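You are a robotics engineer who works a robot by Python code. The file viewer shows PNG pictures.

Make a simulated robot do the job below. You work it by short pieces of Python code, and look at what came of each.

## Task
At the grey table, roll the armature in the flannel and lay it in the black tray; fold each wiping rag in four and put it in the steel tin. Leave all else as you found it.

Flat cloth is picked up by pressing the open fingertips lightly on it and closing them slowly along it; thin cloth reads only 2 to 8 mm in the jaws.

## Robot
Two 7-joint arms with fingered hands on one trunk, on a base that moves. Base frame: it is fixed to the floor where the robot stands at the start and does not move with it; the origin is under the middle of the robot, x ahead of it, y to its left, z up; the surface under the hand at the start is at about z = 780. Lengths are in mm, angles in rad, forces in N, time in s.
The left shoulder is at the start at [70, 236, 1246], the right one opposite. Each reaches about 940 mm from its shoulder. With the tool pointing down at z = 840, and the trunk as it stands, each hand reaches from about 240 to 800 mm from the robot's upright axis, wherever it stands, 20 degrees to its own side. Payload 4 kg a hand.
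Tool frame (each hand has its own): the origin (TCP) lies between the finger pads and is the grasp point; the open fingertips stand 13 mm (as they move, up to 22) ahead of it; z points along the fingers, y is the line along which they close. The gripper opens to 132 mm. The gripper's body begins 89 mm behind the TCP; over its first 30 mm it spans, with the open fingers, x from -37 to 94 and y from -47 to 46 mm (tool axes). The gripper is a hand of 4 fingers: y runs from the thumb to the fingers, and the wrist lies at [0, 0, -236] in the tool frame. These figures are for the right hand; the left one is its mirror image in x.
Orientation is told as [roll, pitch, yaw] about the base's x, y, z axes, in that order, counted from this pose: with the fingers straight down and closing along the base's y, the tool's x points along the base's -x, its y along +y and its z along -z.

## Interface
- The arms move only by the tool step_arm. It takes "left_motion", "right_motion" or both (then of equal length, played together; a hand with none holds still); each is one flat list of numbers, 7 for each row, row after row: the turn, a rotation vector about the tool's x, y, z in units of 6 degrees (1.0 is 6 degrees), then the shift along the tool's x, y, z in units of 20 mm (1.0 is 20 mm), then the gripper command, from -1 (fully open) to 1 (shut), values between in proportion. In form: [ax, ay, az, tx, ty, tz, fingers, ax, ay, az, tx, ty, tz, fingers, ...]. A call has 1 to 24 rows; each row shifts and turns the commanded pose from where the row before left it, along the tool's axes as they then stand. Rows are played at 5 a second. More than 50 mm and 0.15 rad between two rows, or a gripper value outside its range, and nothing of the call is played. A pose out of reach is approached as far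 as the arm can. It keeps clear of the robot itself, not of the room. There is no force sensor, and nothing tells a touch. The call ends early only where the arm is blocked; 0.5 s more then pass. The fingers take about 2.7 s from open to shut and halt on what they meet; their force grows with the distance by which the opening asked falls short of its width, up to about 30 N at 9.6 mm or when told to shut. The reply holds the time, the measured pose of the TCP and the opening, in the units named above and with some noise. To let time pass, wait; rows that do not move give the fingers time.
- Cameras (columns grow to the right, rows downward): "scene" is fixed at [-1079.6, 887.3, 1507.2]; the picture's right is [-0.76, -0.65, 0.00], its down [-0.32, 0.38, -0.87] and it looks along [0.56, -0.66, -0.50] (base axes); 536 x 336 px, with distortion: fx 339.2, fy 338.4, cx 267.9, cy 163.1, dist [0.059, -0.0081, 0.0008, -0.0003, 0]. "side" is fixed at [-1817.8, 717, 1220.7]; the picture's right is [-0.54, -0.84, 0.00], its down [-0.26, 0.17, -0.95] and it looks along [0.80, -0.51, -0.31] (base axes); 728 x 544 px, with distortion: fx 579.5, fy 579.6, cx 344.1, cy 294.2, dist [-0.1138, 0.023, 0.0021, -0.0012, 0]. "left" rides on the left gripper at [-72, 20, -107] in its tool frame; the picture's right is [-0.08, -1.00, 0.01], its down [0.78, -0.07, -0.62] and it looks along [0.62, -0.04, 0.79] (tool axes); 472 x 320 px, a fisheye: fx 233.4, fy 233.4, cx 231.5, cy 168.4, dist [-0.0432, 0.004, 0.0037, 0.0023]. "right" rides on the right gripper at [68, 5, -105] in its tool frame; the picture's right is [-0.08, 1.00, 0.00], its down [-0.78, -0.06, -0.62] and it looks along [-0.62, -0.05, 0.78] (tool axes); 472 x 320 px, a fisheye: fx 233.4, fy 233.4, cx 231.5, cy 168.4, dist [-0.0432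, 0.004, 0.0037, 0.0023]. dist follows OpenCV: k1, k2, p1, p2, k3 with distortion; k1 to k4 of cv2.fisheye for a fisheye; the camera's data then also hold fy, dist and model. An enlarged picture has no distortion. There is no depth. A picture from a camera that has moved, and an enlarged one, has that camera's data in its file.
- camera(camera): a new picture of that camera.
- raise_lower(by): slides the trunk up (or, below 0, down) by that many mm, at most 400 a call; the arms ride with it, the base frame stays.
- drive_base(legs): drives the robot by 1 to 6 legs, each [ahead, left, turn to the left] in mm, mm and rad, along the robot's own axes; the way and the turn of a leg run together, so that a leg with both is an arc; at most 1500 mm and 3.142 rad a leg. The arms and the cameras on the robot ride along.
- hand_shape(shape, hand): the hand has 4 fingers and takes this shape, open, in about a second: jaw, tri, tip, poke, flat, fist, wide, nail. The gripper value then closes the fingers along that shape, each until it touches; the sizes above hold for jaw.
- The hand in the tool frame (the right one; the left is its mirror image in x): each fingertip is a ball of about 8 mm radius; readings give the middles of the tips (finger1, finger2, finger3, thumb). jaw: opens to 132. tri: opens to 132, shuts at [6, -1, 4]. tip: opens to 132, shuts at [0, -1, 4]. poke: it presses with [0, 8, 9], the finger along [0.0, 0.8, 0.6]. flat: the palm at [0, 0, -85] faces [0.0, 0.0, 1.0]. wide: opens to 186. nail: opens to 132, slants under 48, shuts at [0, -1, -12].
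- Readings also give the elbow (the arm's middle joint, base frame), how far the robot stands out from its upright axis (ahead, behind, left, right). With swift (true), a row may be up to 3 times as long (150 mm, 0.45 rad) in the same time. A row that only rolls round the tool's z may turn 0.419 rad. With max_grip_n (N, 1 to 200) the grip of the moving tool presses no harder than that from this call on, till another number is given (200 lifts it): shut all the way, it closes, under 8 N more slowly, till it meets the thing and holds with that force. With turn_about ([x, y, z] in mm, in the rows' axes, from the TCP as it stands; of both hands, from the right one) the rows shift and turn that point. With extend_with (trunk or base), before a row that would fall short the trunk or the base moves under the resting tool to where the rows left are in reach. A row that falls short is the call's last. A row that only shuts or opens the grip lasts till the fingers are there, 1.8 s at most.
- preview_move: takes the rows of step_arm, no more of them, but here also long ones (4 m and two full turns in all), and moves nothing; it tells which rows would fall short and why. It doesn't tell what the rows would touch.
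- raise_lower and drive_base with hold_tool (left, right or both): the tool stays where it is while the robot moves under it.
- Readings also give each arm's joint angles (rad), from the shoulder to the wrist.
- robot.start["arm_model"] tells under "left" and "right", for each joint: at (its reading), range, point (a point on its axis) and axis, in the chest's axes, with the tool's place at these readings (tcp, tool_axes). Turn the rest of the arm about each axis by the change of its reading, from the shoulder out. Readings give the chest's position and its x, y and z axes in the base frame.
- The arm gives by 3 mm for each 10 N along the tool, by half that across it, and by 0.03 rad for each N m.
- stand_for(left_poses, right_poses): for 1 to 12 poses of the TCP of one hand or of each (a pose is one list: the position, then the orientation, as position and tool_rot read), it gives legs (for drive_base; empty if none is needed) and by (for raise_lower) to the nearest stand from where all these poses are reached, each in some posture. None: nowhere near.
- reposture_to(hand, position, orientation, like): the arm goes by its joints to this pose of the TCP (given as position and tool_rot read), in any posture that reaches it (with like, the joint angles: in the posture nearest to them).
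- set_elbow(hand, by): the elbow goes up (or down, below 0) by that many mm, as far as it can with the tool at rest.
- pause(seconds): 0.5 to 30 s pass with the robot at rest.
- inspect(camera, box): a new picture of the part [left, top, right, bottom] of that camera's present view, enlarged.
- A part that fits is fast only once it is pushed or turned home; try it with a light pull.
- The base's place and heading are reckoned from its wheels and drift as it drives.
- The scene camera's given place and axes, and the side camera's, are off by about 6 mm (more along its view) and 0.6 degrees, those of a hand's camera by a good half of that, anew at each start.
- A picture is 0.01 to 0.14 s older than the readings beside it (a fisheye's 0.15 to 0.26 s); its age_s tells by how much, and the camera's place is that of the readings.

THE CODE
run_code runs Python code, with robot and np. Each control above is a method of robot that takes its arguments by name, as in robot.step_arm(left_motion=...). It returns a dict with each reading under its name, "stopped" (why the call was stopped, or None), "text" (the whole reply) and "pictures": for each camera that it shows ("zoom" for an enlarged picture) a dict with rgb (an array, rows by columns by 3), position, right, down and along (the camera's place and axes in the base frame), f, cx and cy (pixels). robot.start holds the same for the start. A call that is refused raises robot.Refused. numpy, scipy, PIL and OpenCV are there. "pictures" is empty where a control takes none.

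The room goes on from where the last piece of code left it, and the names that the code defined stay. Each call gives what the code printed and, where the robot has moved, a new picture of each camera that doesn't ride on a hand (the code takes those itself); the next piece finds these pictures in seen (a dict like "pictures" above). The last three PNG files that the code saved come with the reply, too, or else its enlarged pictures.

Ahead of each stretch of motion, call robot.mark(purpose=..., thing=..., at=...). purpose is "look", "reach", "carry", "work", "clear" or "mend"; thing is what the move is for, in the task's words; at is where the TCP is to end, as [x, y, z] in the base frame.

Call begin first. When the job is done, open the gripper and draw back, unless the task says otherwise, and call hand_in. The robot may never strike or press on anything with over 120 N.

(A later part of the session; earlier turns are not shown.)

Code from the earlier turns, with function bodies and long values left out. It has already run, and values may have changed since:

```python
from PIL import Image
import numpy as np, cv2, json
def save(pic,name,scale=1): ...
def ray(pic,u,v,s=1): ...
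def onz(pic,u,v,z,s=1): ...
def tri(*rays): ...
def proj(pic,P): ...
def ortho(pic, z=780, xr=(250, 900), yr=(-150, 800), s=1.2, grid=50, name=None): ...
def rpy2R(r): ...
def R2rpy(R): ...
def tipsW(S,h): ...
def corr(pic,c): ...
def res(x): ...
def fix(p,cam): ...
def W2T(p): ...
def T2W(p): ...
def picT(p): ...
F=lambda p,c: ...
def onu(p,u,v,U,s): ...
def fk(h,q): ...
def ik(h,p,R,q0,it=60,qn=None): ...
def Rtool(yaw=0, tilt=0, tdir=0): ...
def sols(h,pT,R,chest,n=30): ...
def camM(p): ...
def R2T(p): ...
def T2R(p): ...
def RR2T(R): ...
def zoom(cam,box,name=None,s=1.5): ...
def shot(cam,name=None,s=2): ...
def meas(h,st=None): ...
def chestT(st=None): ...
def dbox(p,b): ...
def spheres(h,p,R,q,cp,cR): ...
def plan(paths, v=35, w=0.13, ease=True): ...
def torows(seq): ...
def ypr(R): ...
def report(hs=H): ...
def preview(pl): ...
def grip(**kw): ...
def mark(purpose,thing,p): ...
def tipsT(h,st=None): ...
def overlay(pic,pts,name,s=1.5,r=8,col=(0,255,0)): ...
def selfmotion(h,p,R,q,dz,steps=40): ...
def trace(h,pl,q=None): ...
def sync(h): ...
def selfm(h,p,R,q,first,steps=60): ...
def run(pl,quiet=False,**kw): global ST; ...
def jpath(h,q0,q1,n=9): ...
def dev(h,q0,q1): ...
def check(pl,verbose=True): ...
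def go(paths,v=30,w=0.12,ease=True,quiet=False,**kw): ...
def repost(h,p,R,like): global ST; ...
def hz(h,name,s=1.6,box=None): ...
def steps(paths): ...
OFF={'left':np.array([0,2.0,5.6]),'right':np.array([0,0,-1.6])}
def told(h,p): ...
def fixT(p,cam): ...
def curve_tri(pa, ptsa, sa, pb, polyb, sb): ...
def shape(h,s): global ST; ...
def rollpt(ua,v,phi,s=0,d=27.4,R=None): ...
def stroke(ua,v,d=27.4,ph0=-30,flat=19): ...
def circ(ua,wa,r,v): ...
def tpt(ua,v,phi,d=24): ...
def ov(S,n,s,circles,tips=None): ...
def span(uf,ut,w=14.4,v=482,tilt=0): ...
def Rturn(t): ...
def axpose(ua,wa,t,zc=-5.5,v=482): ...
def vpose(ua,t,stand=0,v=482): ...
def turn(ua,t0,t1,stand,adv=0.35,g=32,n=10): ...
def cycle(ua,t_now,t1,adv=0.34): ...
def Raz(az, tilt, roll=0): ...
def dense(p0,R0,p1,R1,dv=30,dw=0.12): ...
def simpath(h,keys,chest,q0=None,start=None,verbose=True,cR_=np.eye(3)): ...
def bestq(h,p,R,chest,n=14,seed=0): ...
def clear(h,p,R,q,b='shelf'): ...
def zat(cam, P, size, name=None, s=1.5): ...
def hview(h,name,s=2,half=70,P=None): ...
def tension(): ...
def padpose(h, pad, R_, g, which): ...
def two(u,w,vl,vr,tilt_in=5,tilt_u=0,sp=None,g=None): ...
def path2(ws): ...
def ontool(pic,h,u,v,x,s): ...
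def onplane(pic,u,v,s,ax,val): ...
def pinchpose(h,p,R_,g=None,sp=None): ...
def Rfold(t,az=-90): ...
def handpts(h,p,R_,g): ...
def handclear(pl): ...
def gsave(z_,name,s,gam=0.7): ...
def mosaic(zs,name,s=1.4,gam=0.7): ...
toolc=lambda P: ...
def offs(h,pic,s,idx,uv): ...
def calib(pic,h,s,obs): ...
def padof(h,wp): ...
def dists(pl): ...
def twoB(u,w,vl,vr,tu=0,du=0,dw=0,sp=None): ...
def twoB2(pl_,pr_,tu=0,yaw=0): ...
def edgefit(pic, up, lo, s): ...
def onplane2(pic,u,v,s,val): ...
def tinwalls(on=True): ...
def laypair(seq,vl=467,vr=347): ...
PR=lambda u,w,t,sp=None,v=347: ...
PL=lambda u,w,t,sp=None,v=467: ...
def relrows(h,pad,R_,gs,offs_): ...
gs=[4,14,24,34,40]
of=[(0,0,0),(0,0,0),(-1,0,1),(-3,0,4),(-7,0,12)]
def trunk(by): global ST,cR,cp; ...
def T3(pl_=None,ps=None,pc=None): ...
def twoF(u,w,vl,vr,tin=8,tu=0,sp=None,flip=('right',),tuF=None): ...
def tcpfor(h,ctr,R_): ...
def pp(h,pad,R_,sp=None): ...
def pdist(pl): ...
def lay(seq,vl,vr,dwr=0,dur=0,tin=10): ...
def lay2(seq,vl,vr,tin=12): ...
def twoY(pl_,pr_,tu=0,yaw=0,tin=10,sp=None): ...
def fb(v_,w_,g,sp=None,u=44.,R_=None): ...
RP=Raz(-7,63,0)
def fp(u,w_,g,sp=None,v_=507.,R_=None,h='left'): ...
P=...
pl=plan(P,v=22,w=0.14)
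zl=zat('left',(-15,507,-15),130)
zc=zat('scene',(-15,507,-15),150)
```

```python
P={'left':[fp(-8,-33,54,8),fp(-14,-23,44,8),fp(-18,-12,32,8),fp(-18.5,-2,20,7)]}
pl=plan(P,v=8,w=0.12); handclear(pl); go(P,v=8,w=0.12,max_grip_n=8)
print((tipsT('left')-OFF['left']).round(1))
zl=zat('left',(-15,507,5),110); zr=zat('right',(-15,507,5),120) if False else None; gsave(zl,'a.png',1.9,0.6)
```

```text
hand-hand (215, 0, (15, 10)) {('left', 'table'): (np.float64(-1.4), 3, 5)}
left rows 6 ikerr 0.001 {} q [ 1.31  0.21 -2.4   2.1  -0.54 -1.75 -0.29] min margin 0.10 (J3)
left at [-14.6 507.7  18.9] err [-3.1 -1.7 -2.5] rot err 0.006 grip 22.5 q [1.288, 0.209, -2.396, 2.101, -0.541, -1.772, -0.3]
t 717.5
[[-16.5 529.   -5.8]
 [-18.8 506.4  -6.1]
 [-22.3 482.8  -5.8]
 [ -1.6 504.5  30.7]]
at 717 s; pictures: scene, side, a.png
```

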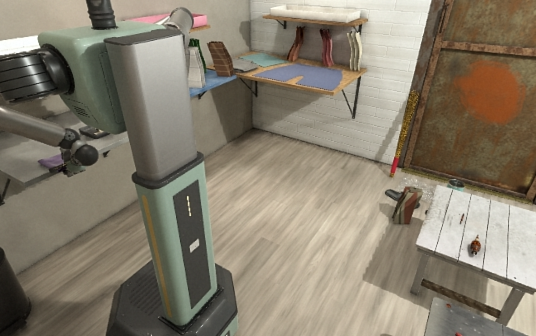

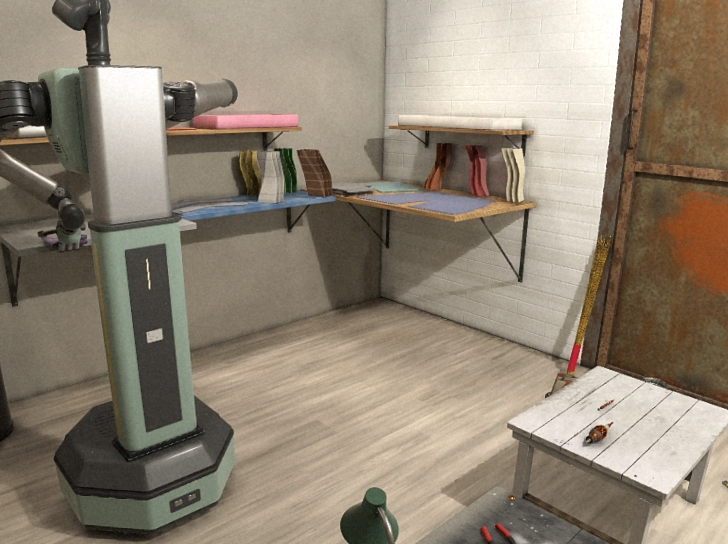

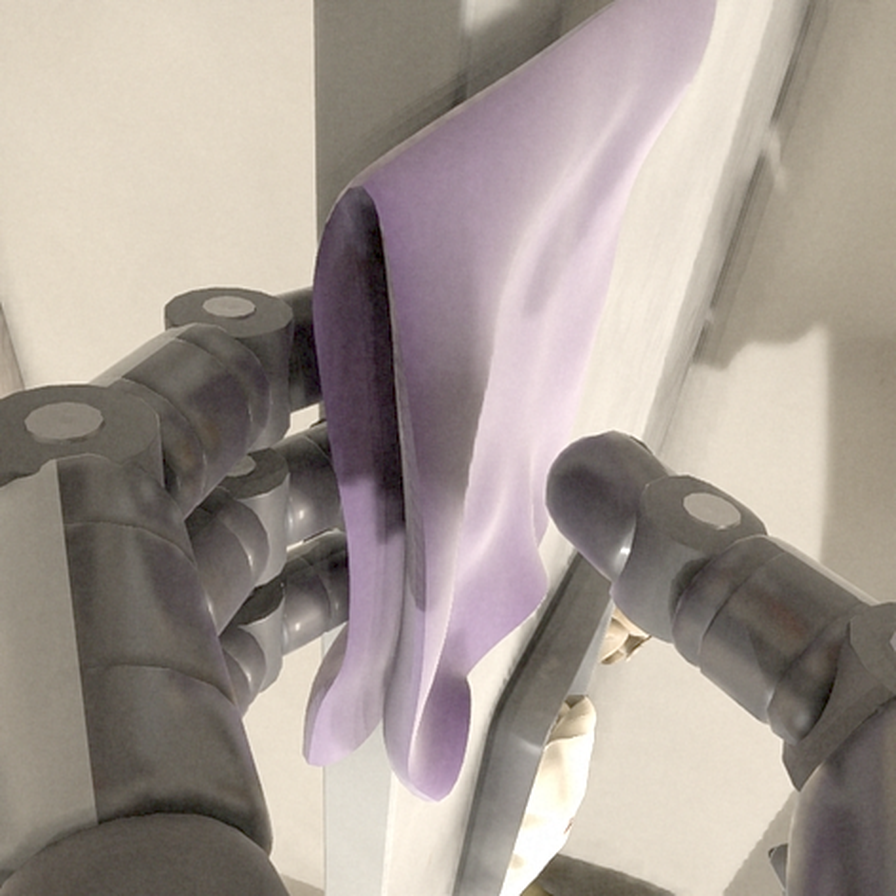

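```python
a_=fp(-17,2,10); b_=fp(-16.5,3,0)
run(steps({'left':[a_[:3],b_[:3],(b_[0],RP,-18),(b_[0],RP,-18),(b_[0],RP,-18)]}),max_grip_n=8)
zl=zat('left',(-15,507,8),110)
mark('carry','folded purple rag into the steel tin',(342,455,418))
P={'left':[pinchpose('left',(4,506,47),Raz(-9,59,0),None,14),pinchpose('left',(42,500,102),Raz(-13,54,0),None,20),pinchpose('left',(105,490,168),Raz(-20,50,0),None,24)]}
go(P,v=20,w=0.1)
zl2=hview('left',None,half=110); zs=zat('side',(110,490,120),220); mosaic([zl,zl2,zs],'a.png',1.2,0.6)
```

```text
left at [-16.6 508.2  14.9] err [-2.6 -1.7 -2.6] rot err 0.007 grip 0.0 q [1.283, 0.201, -2.407, 2.091, -0.541, -1.775, -0.288]
t 719.6
left rows 12 ikerr 0.001 {} q [ 0.92  0.59 -1.06  2.18 -1.27 -1.1  -0.9 ] min margin 0.16 (J3)
left at [101.9 491.1 173.4] err [-2.3 -2.9 -1.9] rot err 0.004 grip 0.0 q [0.785, 0.508, -0.908, 2.187, -1.401, -1.173, -0.923]
t 723.6
offsets [   0  566 1132 2005]
at 724 s; pictures: scene, side
```

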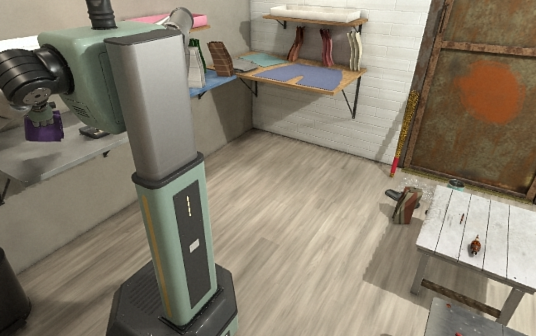

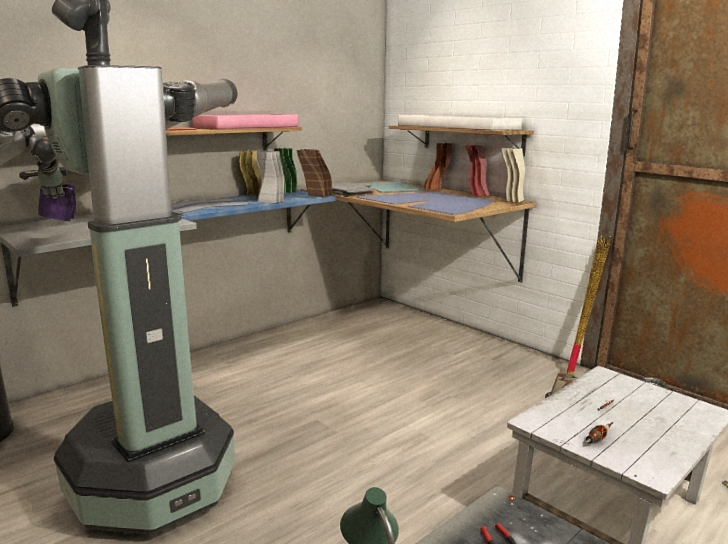

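```python
mosaic([zl2,zs],'a.png',1.4,0.6)
cp,cR=chestT()
keys=[(n_,pinchpose('left',p_,R_)[0],R_) for n_,p_,R_ in [('a',(150,482,390),Raz(-20,54,0)),('b',(190,474,470),Raz(-20,58,0)),('c',(255,466,530),Raz(-20,60,0)),('d',(380,456,522),Raz(-20,58,0)),('e',(408,455,486),Raz(-20,58,0))]]
r_=simpath('left',keys,cp+[0,0,130])
```

```text
offsets [   0  660 1679]
a        e0.000 mg 0.03 J5  [ 1.17  0.53 -1.05  2.12 -1.44 -0.96 -0.72] elbow [-82. 846. 489.]
b        e0.000 mg 0.03 J5  [ 1.32  0.49 -1.    2.02 -1.44 -0.87 -0.76] elbow [-63. 834. 534.]
c        e0.000 mg 0.15 J5  [ 1.41  0.43 -0.96  1.77 -1.31 -0.81 -1.  ] elbow [-51. 815. 561.]
d        e0.000 mg 0.50 J5  [ 1.48  0.28 -1.03  1.21 -0.97 -0.65 -1.47] elbow [-35. 762. 580.]
e        e0.000 mg 0.64 J5  [ 1.45  0.25 -1.08  1.09 -0.83 -0.6  -1.58] elbow [-33. 750. 568.]
at 724 s; pictures: a.png
```

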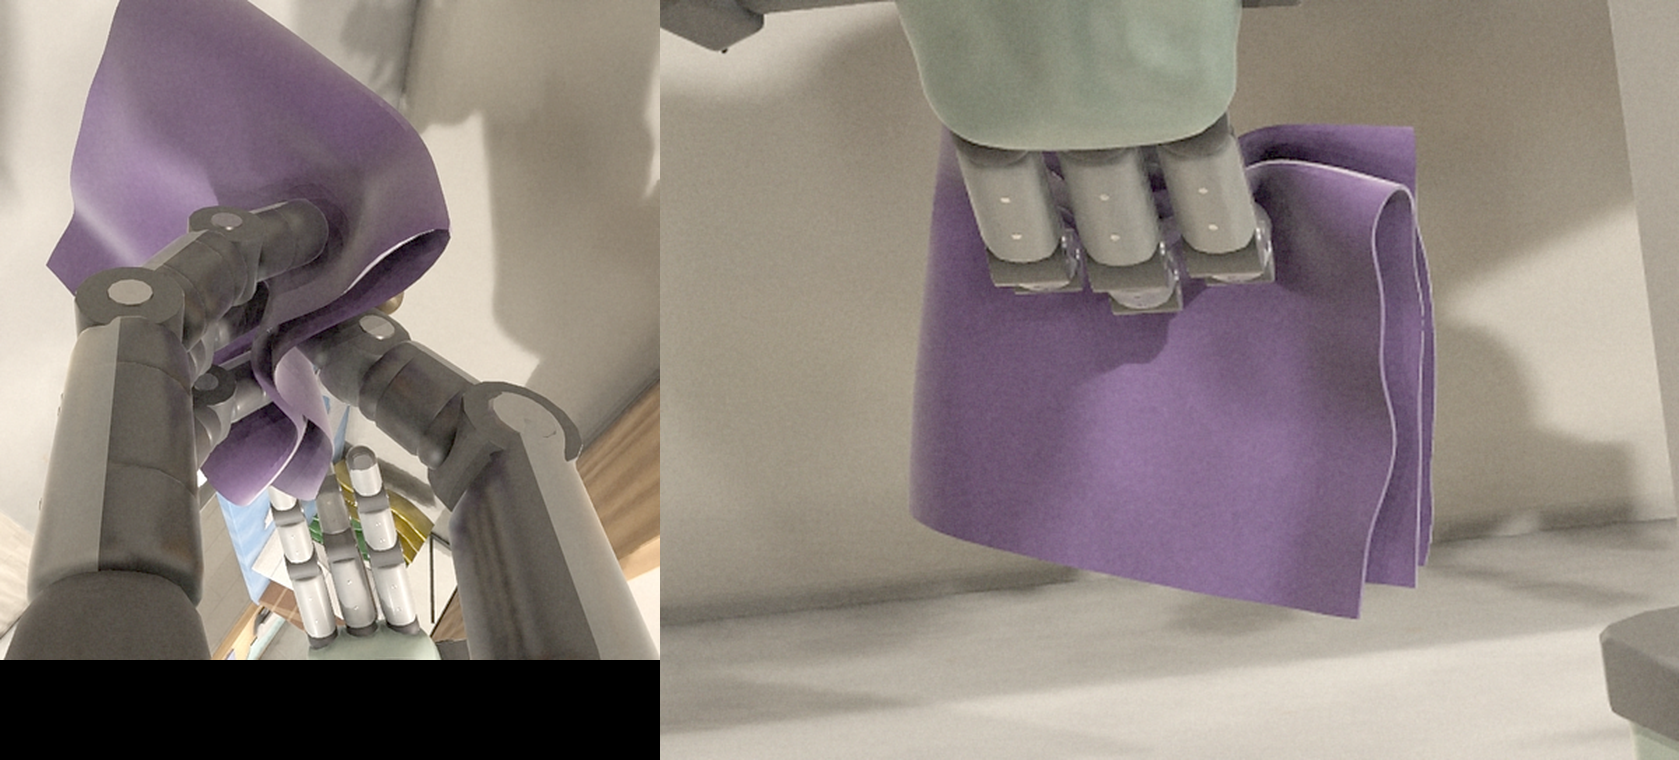

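```python
trunk(130)
P={'left':[pinchpose('left',p_,R_) for p_,R_ in [((150,484,390),Raz(-22,55,0)),((188,478,470),Raz(-22,59,0)),((255,472,535),Raz(-21,60,0)),((385,464,522),Raz(-20,58,0))]]}
pl=plan(P,v=30,w=0.1); handclear(pl); go(P,v=30,w=0.1)
L=shot('left'); zs=zat('side',(390,460,450),260); gsave(L,'b.png',2.5,0.6); gsave(zs,'a.png',1.4,0.6)
```

```text
trunk None [-441.  459.  595.] 131.2
hand-hand (130, 2, (10, 5)) {}
left rows 16 ikerr 0.001 {} q [ 1.42  0.27 -0.93  1.19 -0.97 -0.7  -1.56] min margin 0.02 (J5)
left at [380.9 464.4 525.8] err [-2.9 -3.7 -3. ] rot err 0.003 grip 0.0 q [1.566, 0.325, -1.201, 1.248, -0.934, -0.569, -1.344]
t 730.7
at 731 s; pictures: scene, side, b.png, a.png
```

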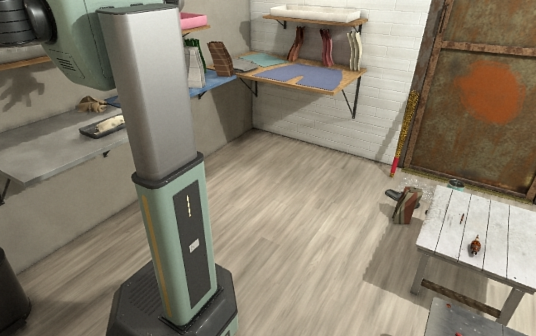

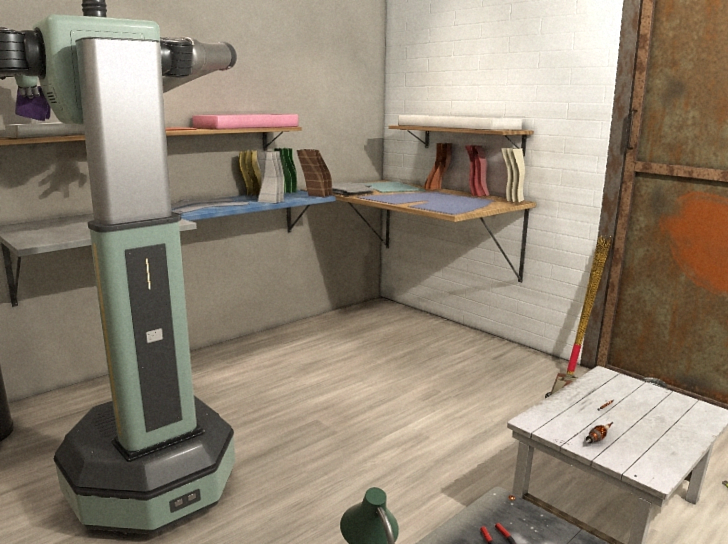

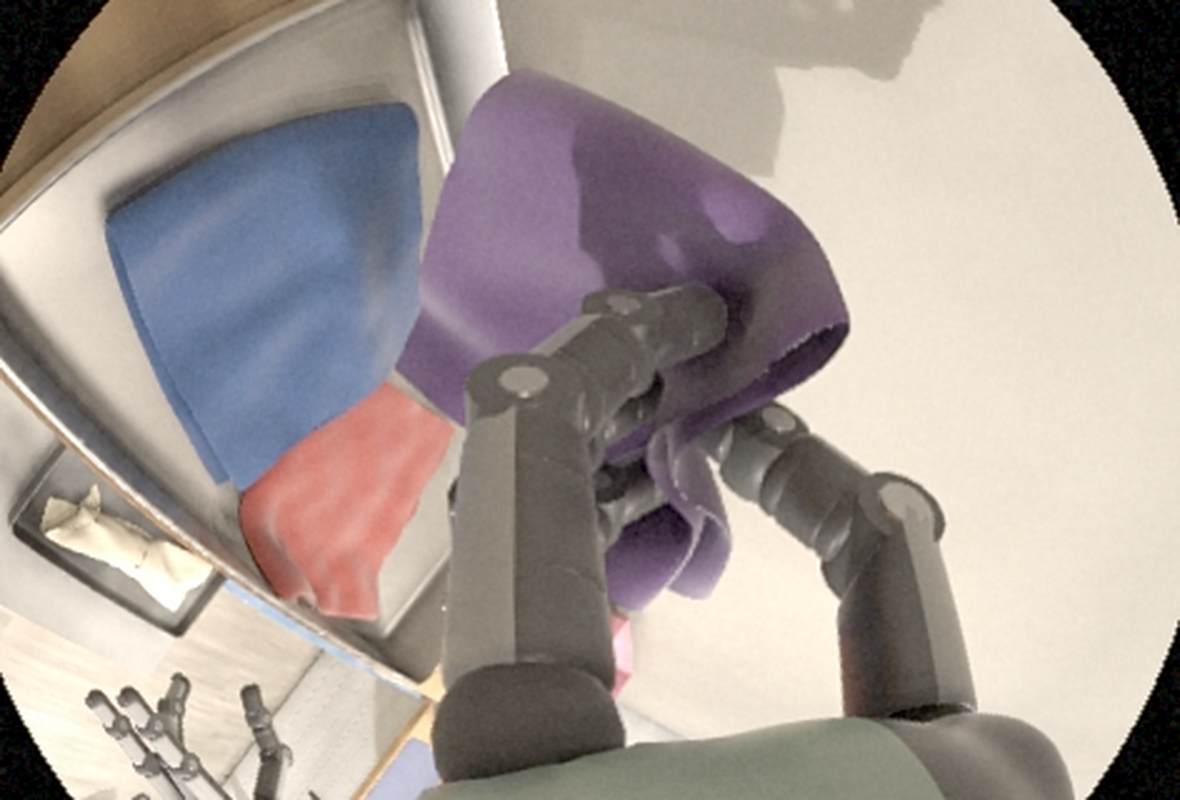

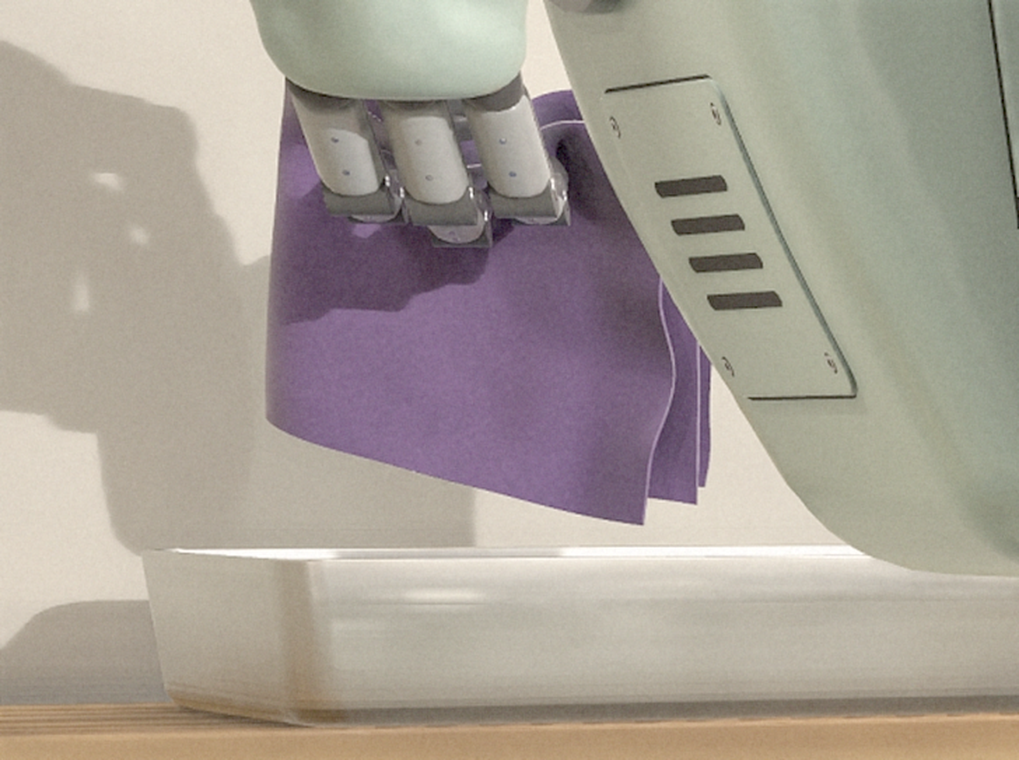

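```python
print('BL',tri(ray(L,520,70,2.5),ray(zs,268,420,1.4))); print('BR near',tri(ray(L,396,371,2.5),ray(zs,644,524,1.4)))
for nm,px in dict(fl=(108,218),bl=(412,105),br=(392,378),fr=(228,485),redbl=(452,425),redbr=(378,618),redfr=(290,598)).items(): print(nm,onz(L,*px,362,2.5).round())
print('tin rim',[onz(L,x,y,399,2.5).round().tolist() for x,y in [(503,30),(250,22),(10,222),(10,380),(220,560)]])
```

```text
BL (array([438.4 , 519.11, 441.22]), [4.9, 4.9])
BR near (array([378.3 , 429.18, 409.73]), [3.0, 3.0])
fl [334. 523. 362.]
bl [461. 487. 362.]
br [398. 375. 362.]
fr [307. 408. 362.]
redbl [418. 312. 362.]
redbr [305. 245. 362.]
redfr [284. 328. 362.]
tin rim [[483.0, 513.0, 399.0], [386.0, 555.0, 399.0], [308.0, 550.0, 399.0], [284.0, 521.0, 399.0], [286.0, 421.0, 399.0]]
at 731 s; pictures: none, as the robot has not moved
```

```python
tinwalls(True)
seq=[((414,430,505),59,18),((417,425,485),58,10),((394,438,476),54,11),((372,452,459),48,11),((353,463,438),42,11)]
P={'left':[pinchpose('left',p_,Raz(-20,t,0),None,sp) for p_,t,sp in seq]}
pl=plan(P,v=14,w=0.08); handclear(pl); go(P,v=14,w=0.08)
L=shot('left'); zs=zat('side',(370,450,420),220); gsave(L,'b.png',2.5,0.6); zl=zoom('left',[190,20,370,200]); mosaic([zl,zs],'a.png',1.45,0.6)
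```

```text
hand-hand (217, 14, (12, 5)) {}
left rows 14 ikerr 0.001 {} q [ 1.55  0.23 -1.2   1.07 -1.17 -0.49 -1.3 ] min margin 0.30 (J5)
left at [349.2 463.9 442.9] err [-3.3 -3.  -2.8] rot err 0.005 grip 0.0 q [1.546, 0.23, -1.203, 1.11, -1.178, -0.508, -1.267]
t 734.7
offsets [   0  684 1739]
at 735 s; pictures: scene, side, b.png, a.png
```

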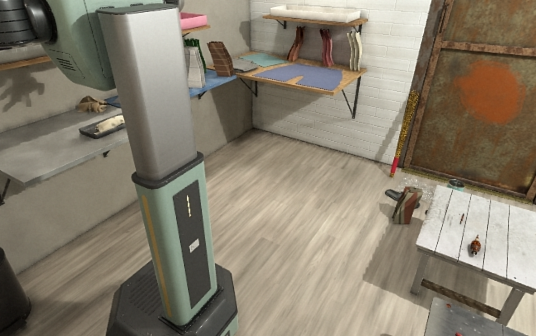

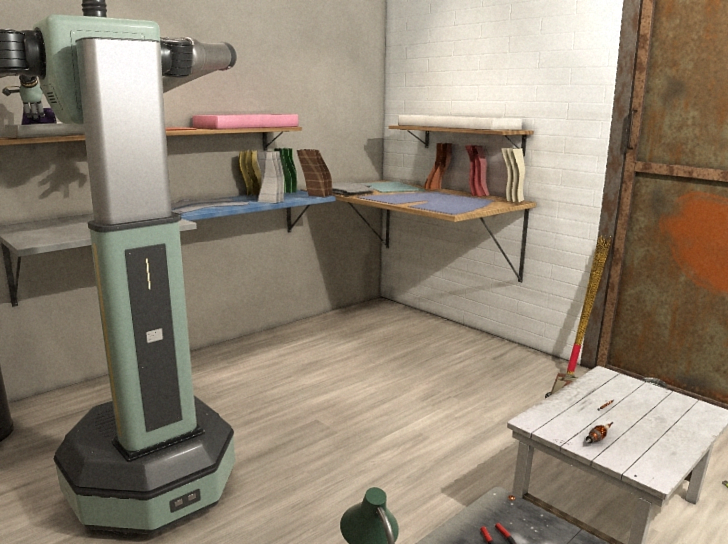

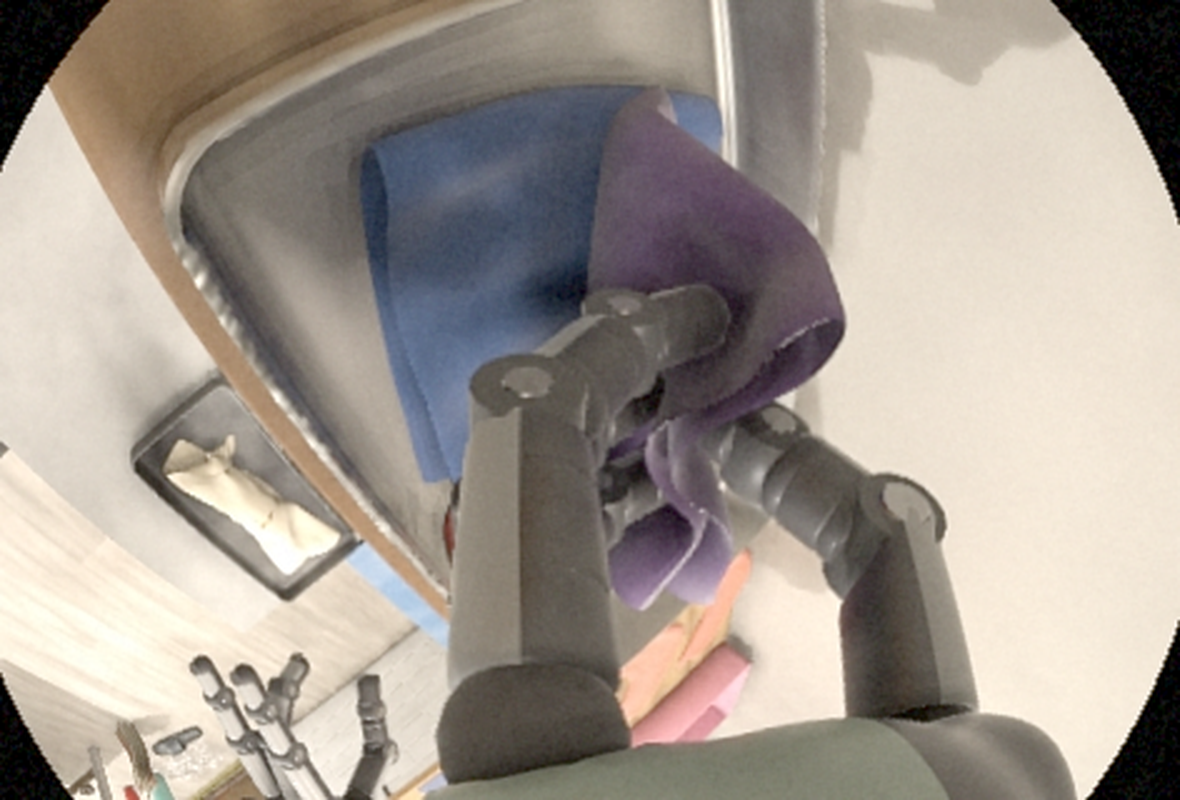

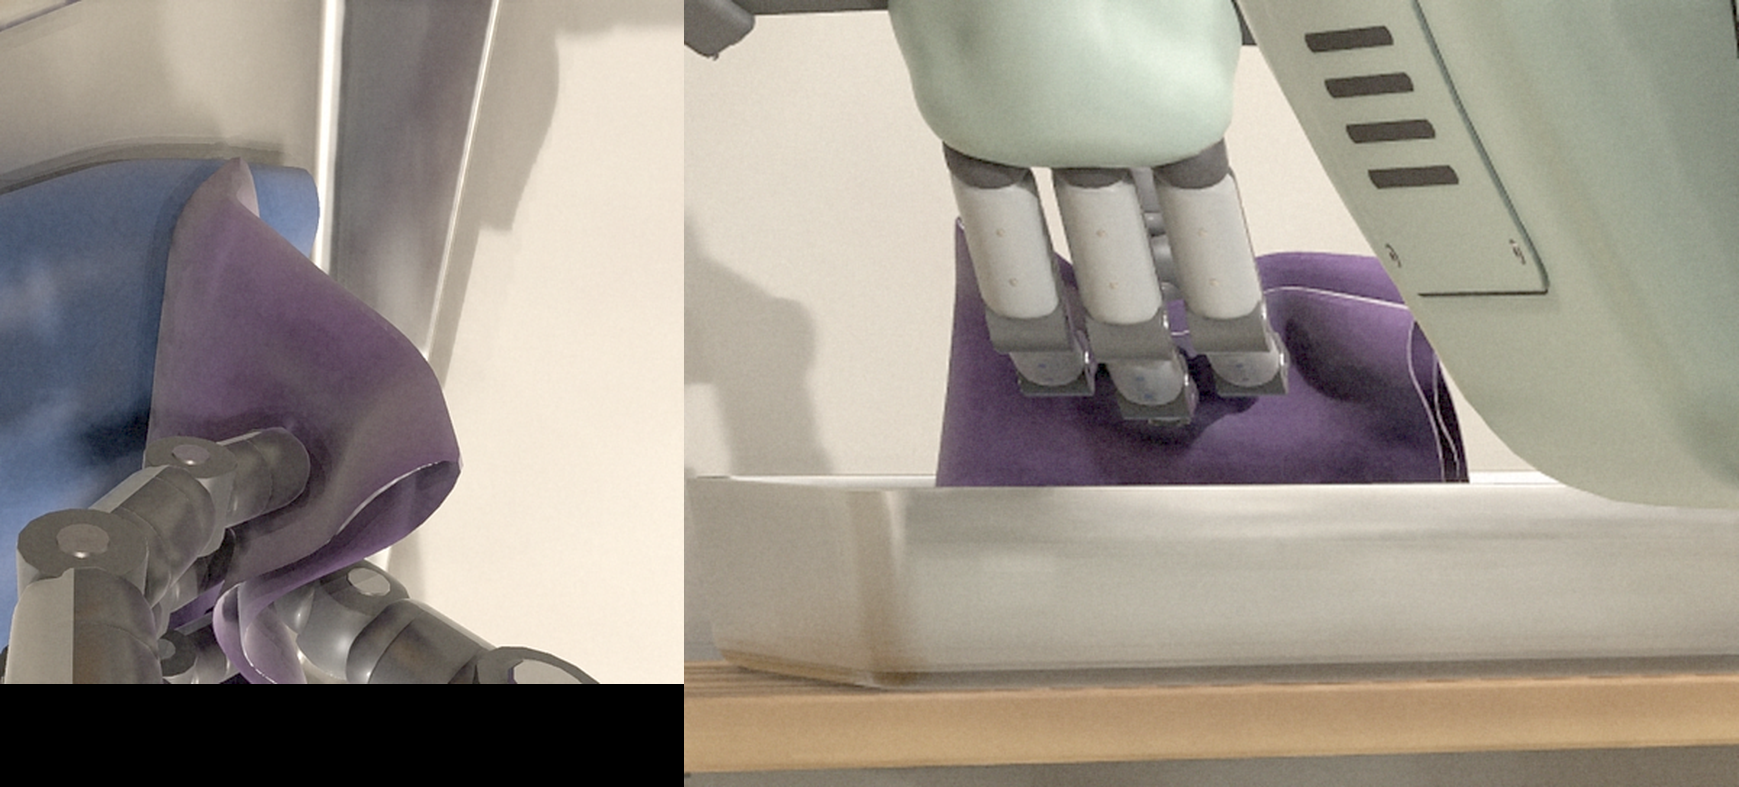

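```python
print('hem left',onz(L,660,90,374,2.5).round(),'bend',onz(L,612,130,370,2.5).round(),onz(L,588,290,368,2.5).round())
P={'left':[pinchpose('left',(343,467,421),Raz(-20,36,0),None,10),pinchpose('left',(340,468,412),Raz(-20,33,0),None,8)]}
pl=plan(P,v=10,w=0.08); handclear(pl); go(P,v=10,w=0.08)
L=shot('left'); gsave(L,'b.png',2.5,0.6)
```

```text
hem left [418. 506. 374.] bend [399. 498. 370.] [379. 448. 368.]
hand-hand (204, 5, (12, 5)) {('left', 'tinF'): (np.float64(10.6), 5, 14)}
left rows 5 ikerr 0.001 {} q [ 1.58  0.14 -1.22  0.88 -1.29 -0.41 -1.32] min margin 0.18 (J5)
left at [337.2 467.9 417.5] err [-2.8 -3.9 -2.6] rot err 0.007 grip 0.0 q [1.58, 0.143, -1.215, 0.927, -1.3, -0.431, -1.285]
t 736.2
at 736 s; pictures: scene, side, b.png
```

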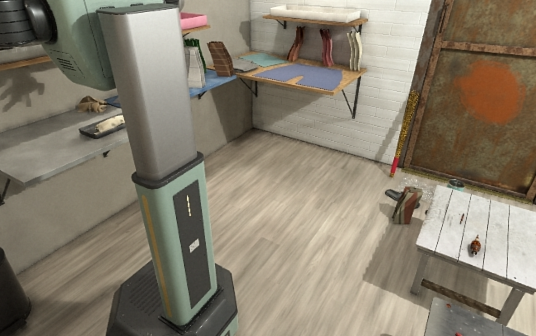

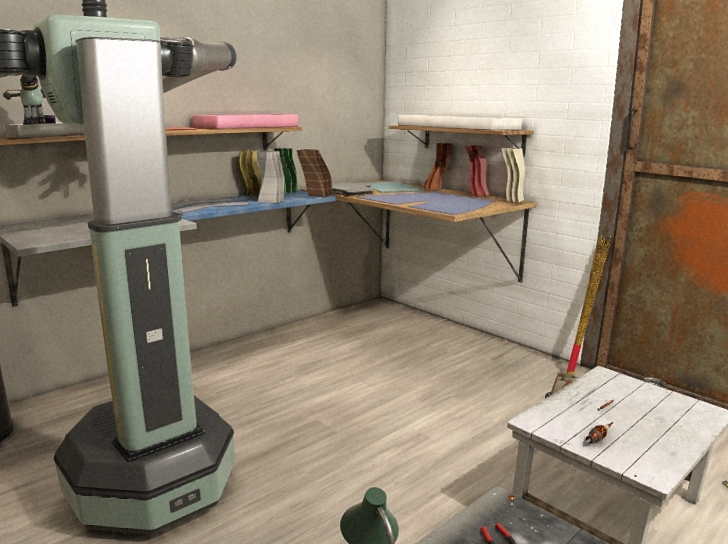

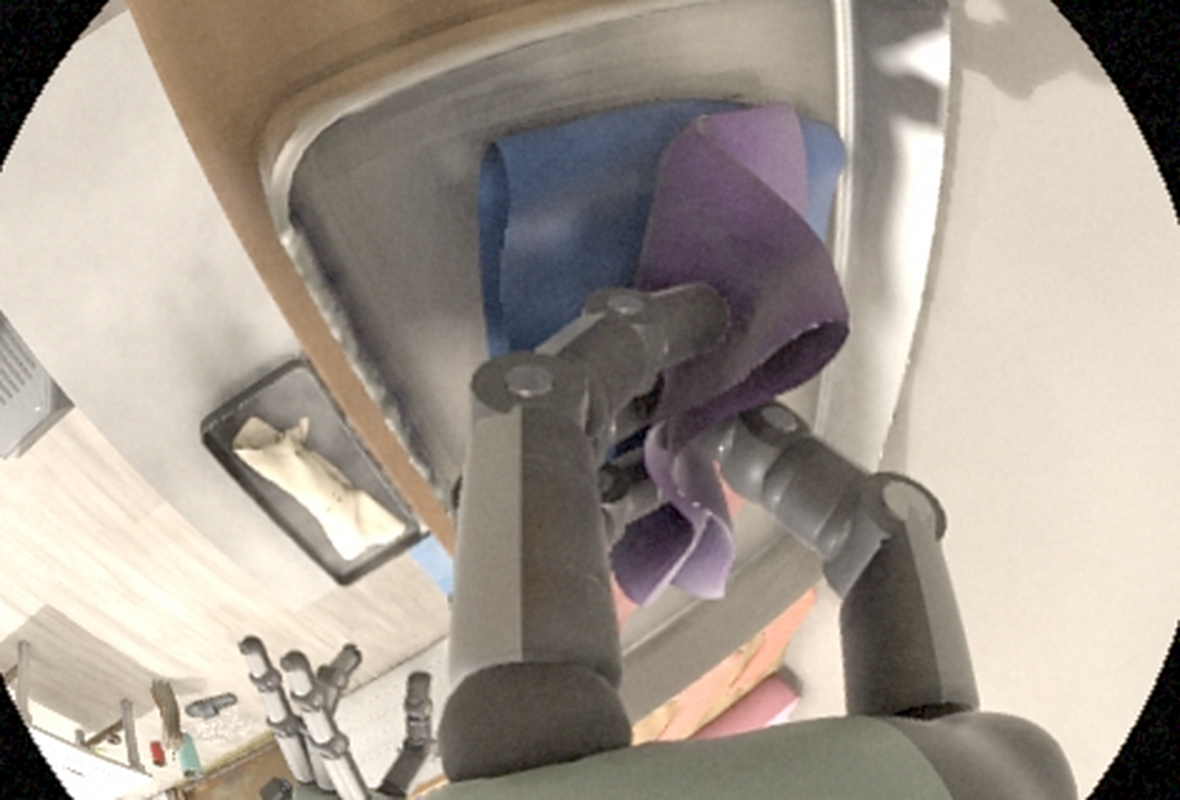

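```python
mark('clear','let go of the purple rag in the tin',(285,485,505))
pl=steps({'left':relrows('left',(340,468,412),Raz(-20,33,0),gs,of)}); handclear(pl); run(pl)
P={'left':[((322,474,470),Raz(-21,42,0),50),((285,485,505),Raz(-22,52,0),60)]}
pl2=plan(P,v=22,w=0.1); handclear(pl2); go(P,v=22,w=0.1)
L=shot('left'); gsave(L,'b.png',2.5,0.6); zl=zat('left',(370,440,370),230); gsave(zl,'a.png',2,0.6)
```

```text
hand-hand (204, 0, (12, 5)) {('left', 'tinF'): (np.float64(10.6), 0, 14)}
left at [345.8 462.5 440.1] err [-2.9 -3.5 -2.8] rot err 0.008 grip 25.8 q [1.634, 0.091, -1.215, 0.817, -1.309, -0.401, -1.323]
t 737.6
hand-hand (210, 2, (11, 5)) {('left', 'tinF'): (np.float64(18.9), 0, 11)}
left rows 6 ikerr 0.001 {} q [ 1.51  0.46 -1.11  1.59 -1.23 -0.6  -1.09] min margin 0.17 (J5)
left at [281.7 482.1 501.9] err [-3.3 -2.9 -3.1] rot err 0.003 grip 59.1 q [1.506, 0.456, -1.11, 1.62, -1.241, -0.616, -1.061]
t 739.7
at 740 s; pictures: scene, side, b.png, a.png
```

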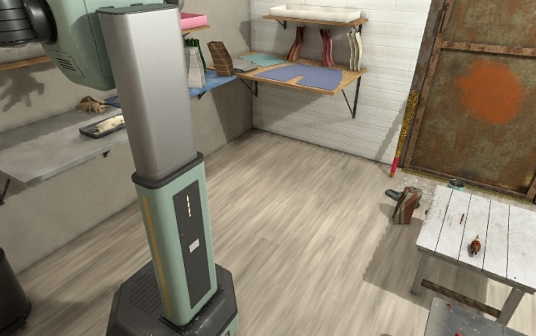

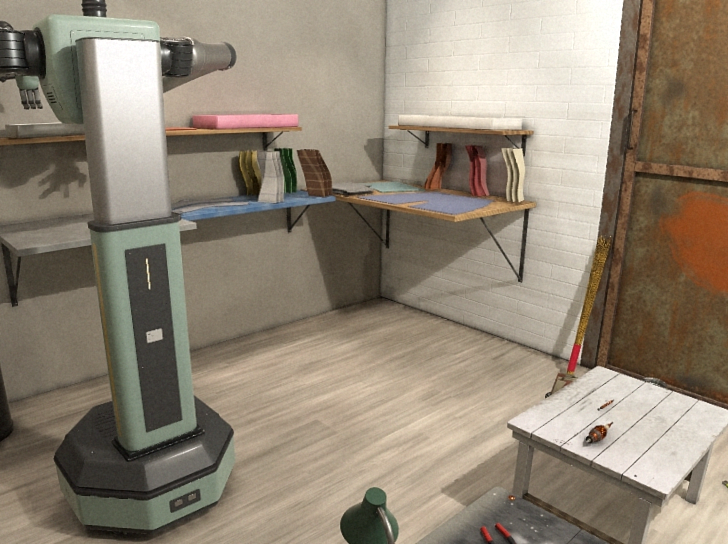

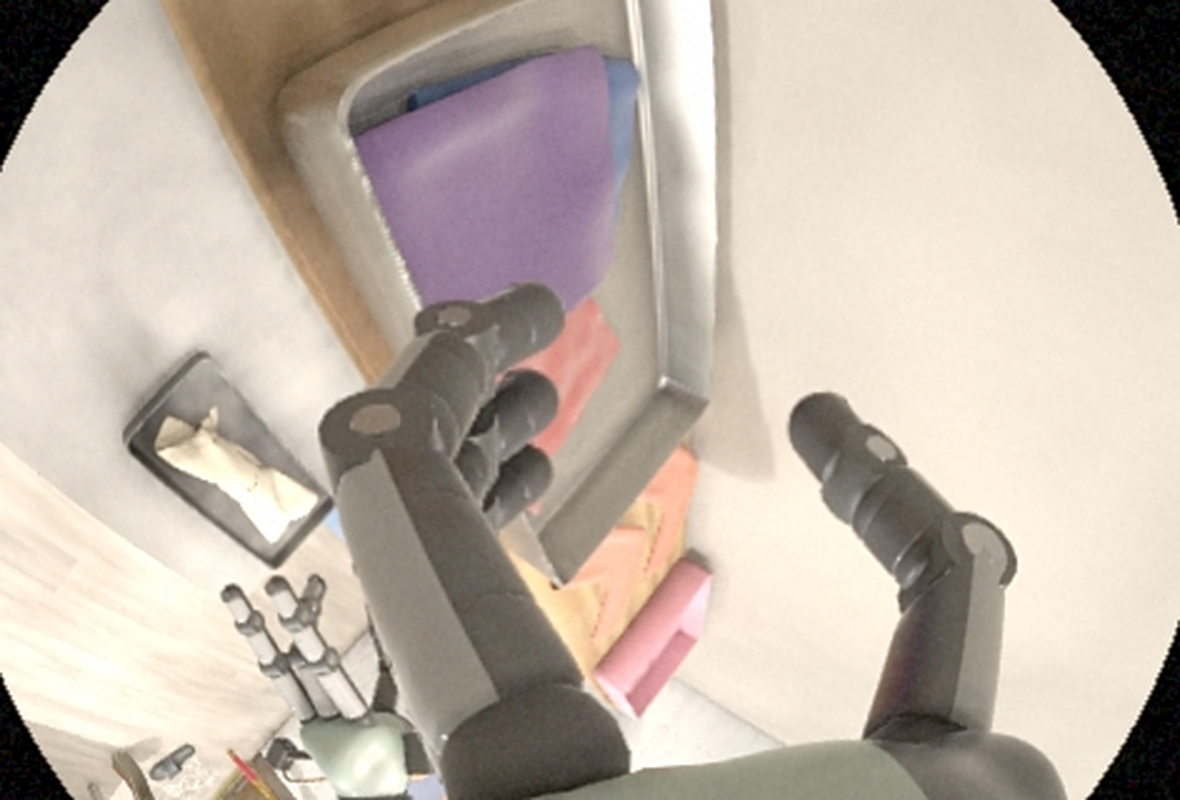

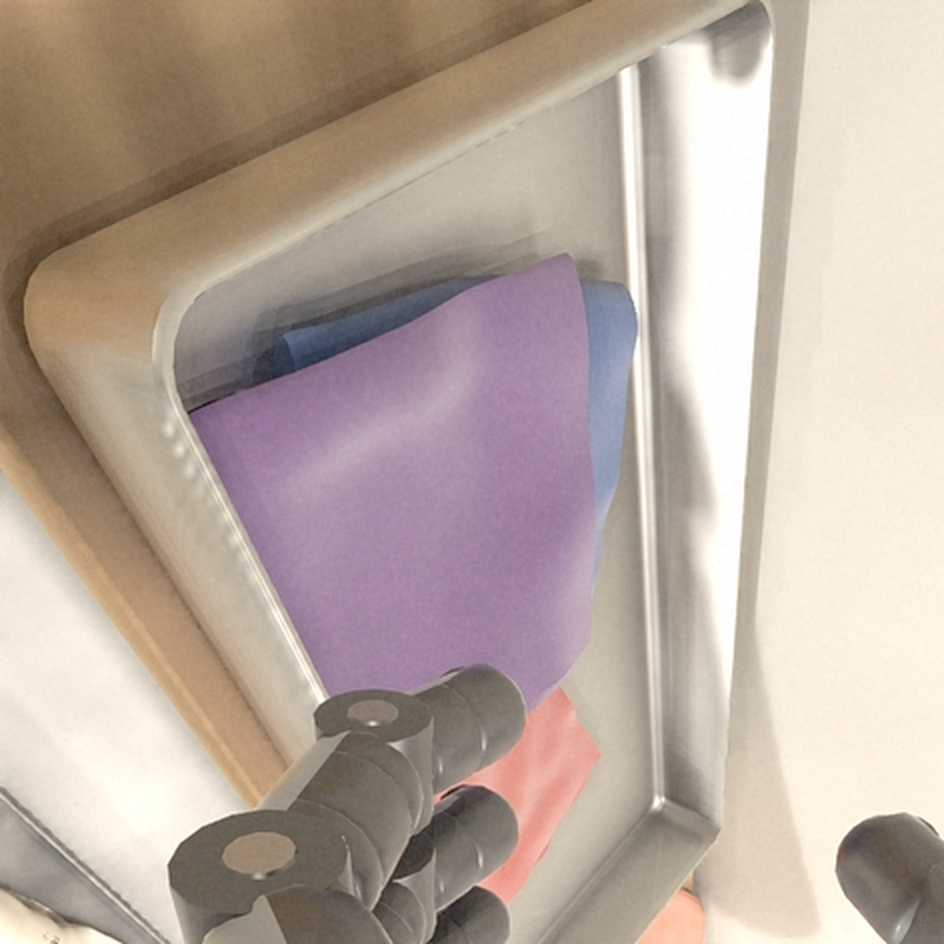

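```python
zs=zat('side',(330,470,390),160); zt=zat('scene',(425,95,20),150); R_c=shot('right'); gsave(zs,'c.png',1.0,0.6)
zr=zat('right',(425,95,20),220); mosaic([zt,zr],'a.png',1.8,0.6); gsave(R_c,'b.png',2,0.6); print(R_c['position'])
```

```text
offsets [   0  964 1813]
[ 46.99 199.81 311.5 ]
at 740 s; pictures: c.png, a.png, b.png
```

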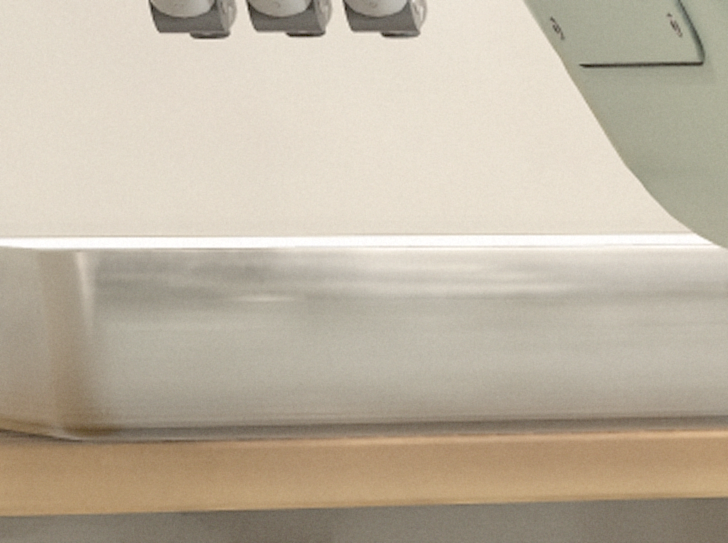

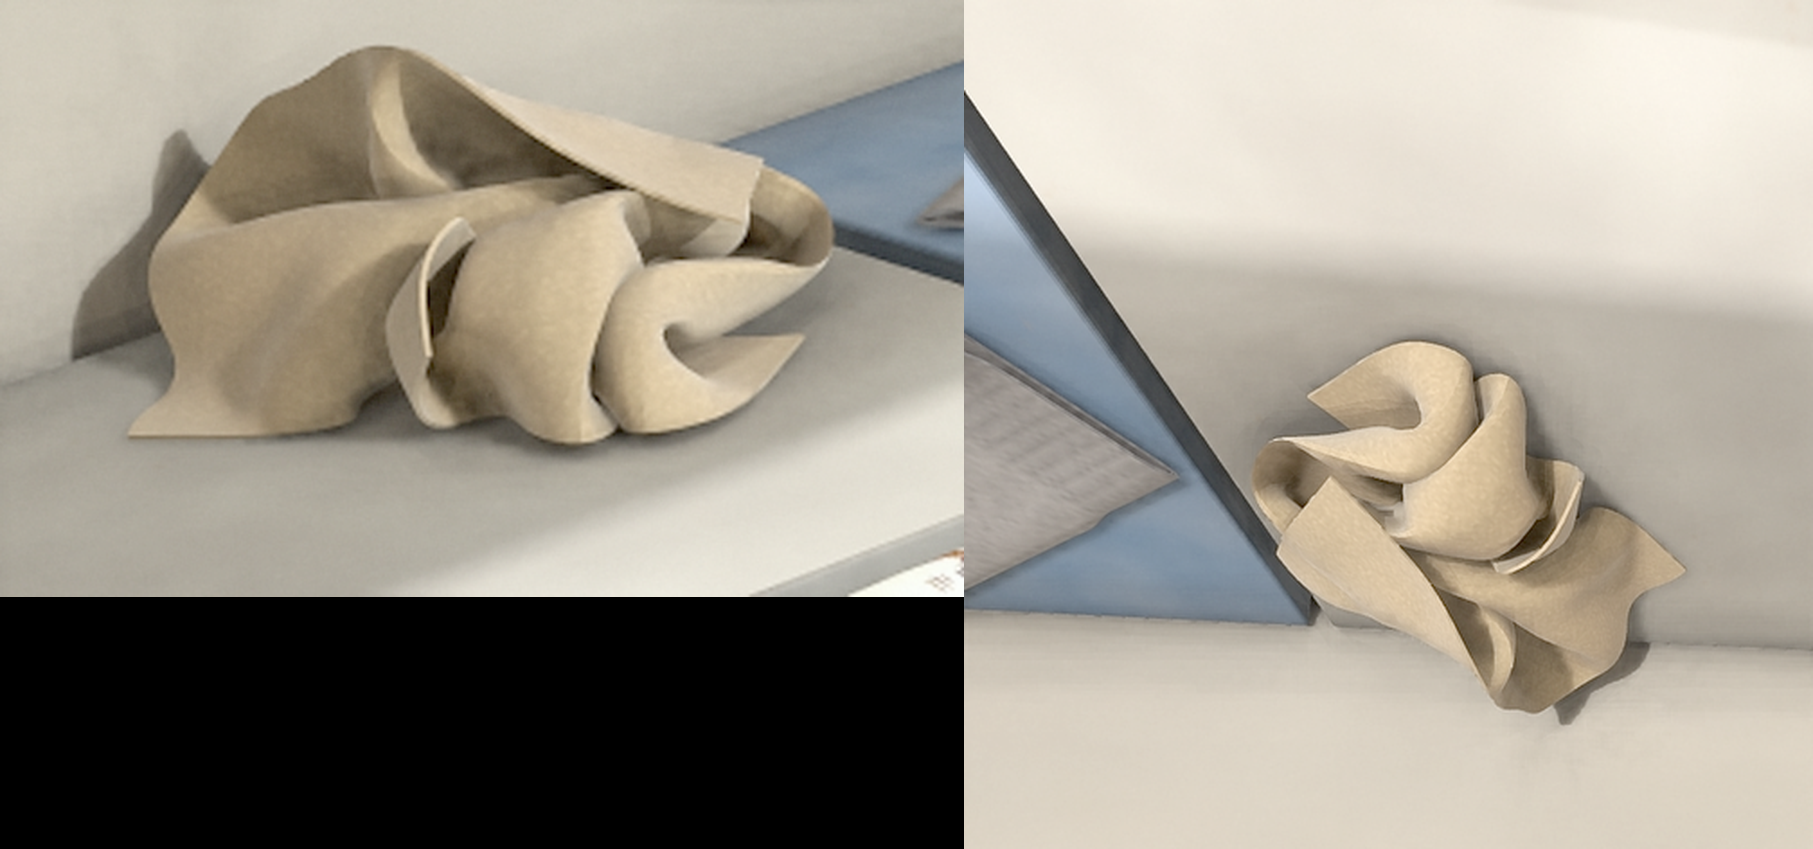

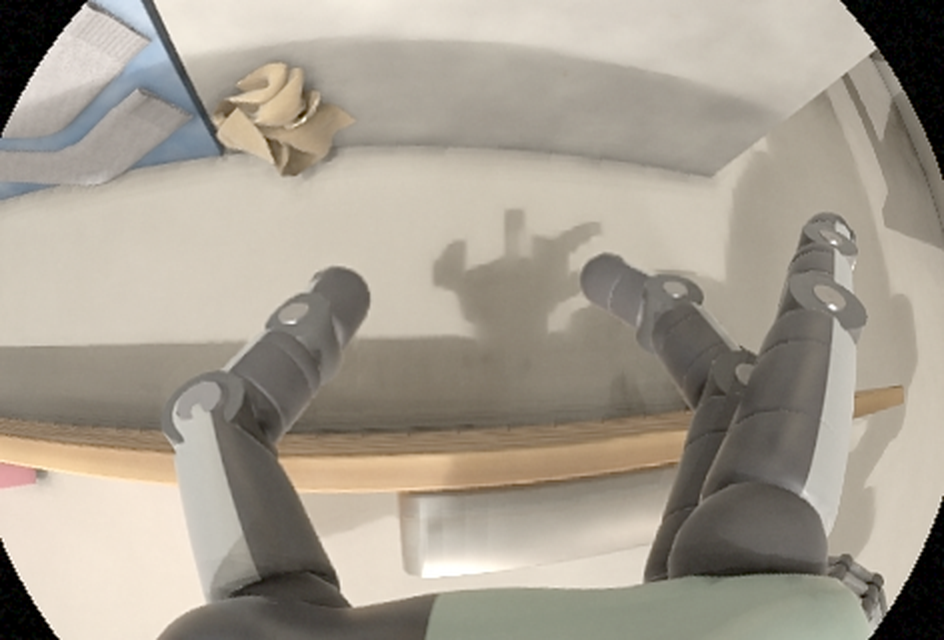

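```python
def T2(ps,pr_): 
    p,e=tri(ray(zt,*ps,1.8),ray(zr,pr_[0]-964,pr_[1],1.8)); return p.round(),e
for nm,a,b in [('TA',(128,436),(1686,570)),('TB',(804,335),(1308,397)),('TC1',(764,159),(1280,552)),('TC2',(748,222),(1332,478)),('TD1',(431,356),(1582,478)),('TD2',(470,228),(1503,572)),('TD3',(425,270),(1560,540)),('top',(385,47),(1515,708))]: print(nm,T2(a,b))
zr2=zat('right',(425,95,25),125); im=np.clip((zr2['rgb']/255.)**0.7*255,0,255).astype(np.uint8); Image.fromarray(im).resize((int(im.shape[1]*2.6),int(im.shape[0]*2.6)),Image.LANCZOS).rotate(180).save('a.png'); print(im.shape)
zt2=zat('scene',(410,95,25),100); gsave(zt2,'b.png',2.4,0.7)
```

```text
TA (array([464., 163.,   0.]), [1.1, 1.1])
TB (array([382.,  47.,   4.]), [0.3, 0.3])
TC1 (array([425.,  20.,  30.]), [0.3, 0.3])
TC2 (array([380.,  56.,  35.]), [0.5, 0.5])
TD1 (array([381., 136.,  29.]), [0.6, 0.6])
TD2 (array([414., 101.,  41.]), [0.3, 0.3])
TD3 (array([393., 126.,  44.]), [0.0, 0.0])
top (array([434., 100.,  82.]), [2.6, 2.6])
(472, 472, 3)
at 740 s; pictures: a.png, b.png
```

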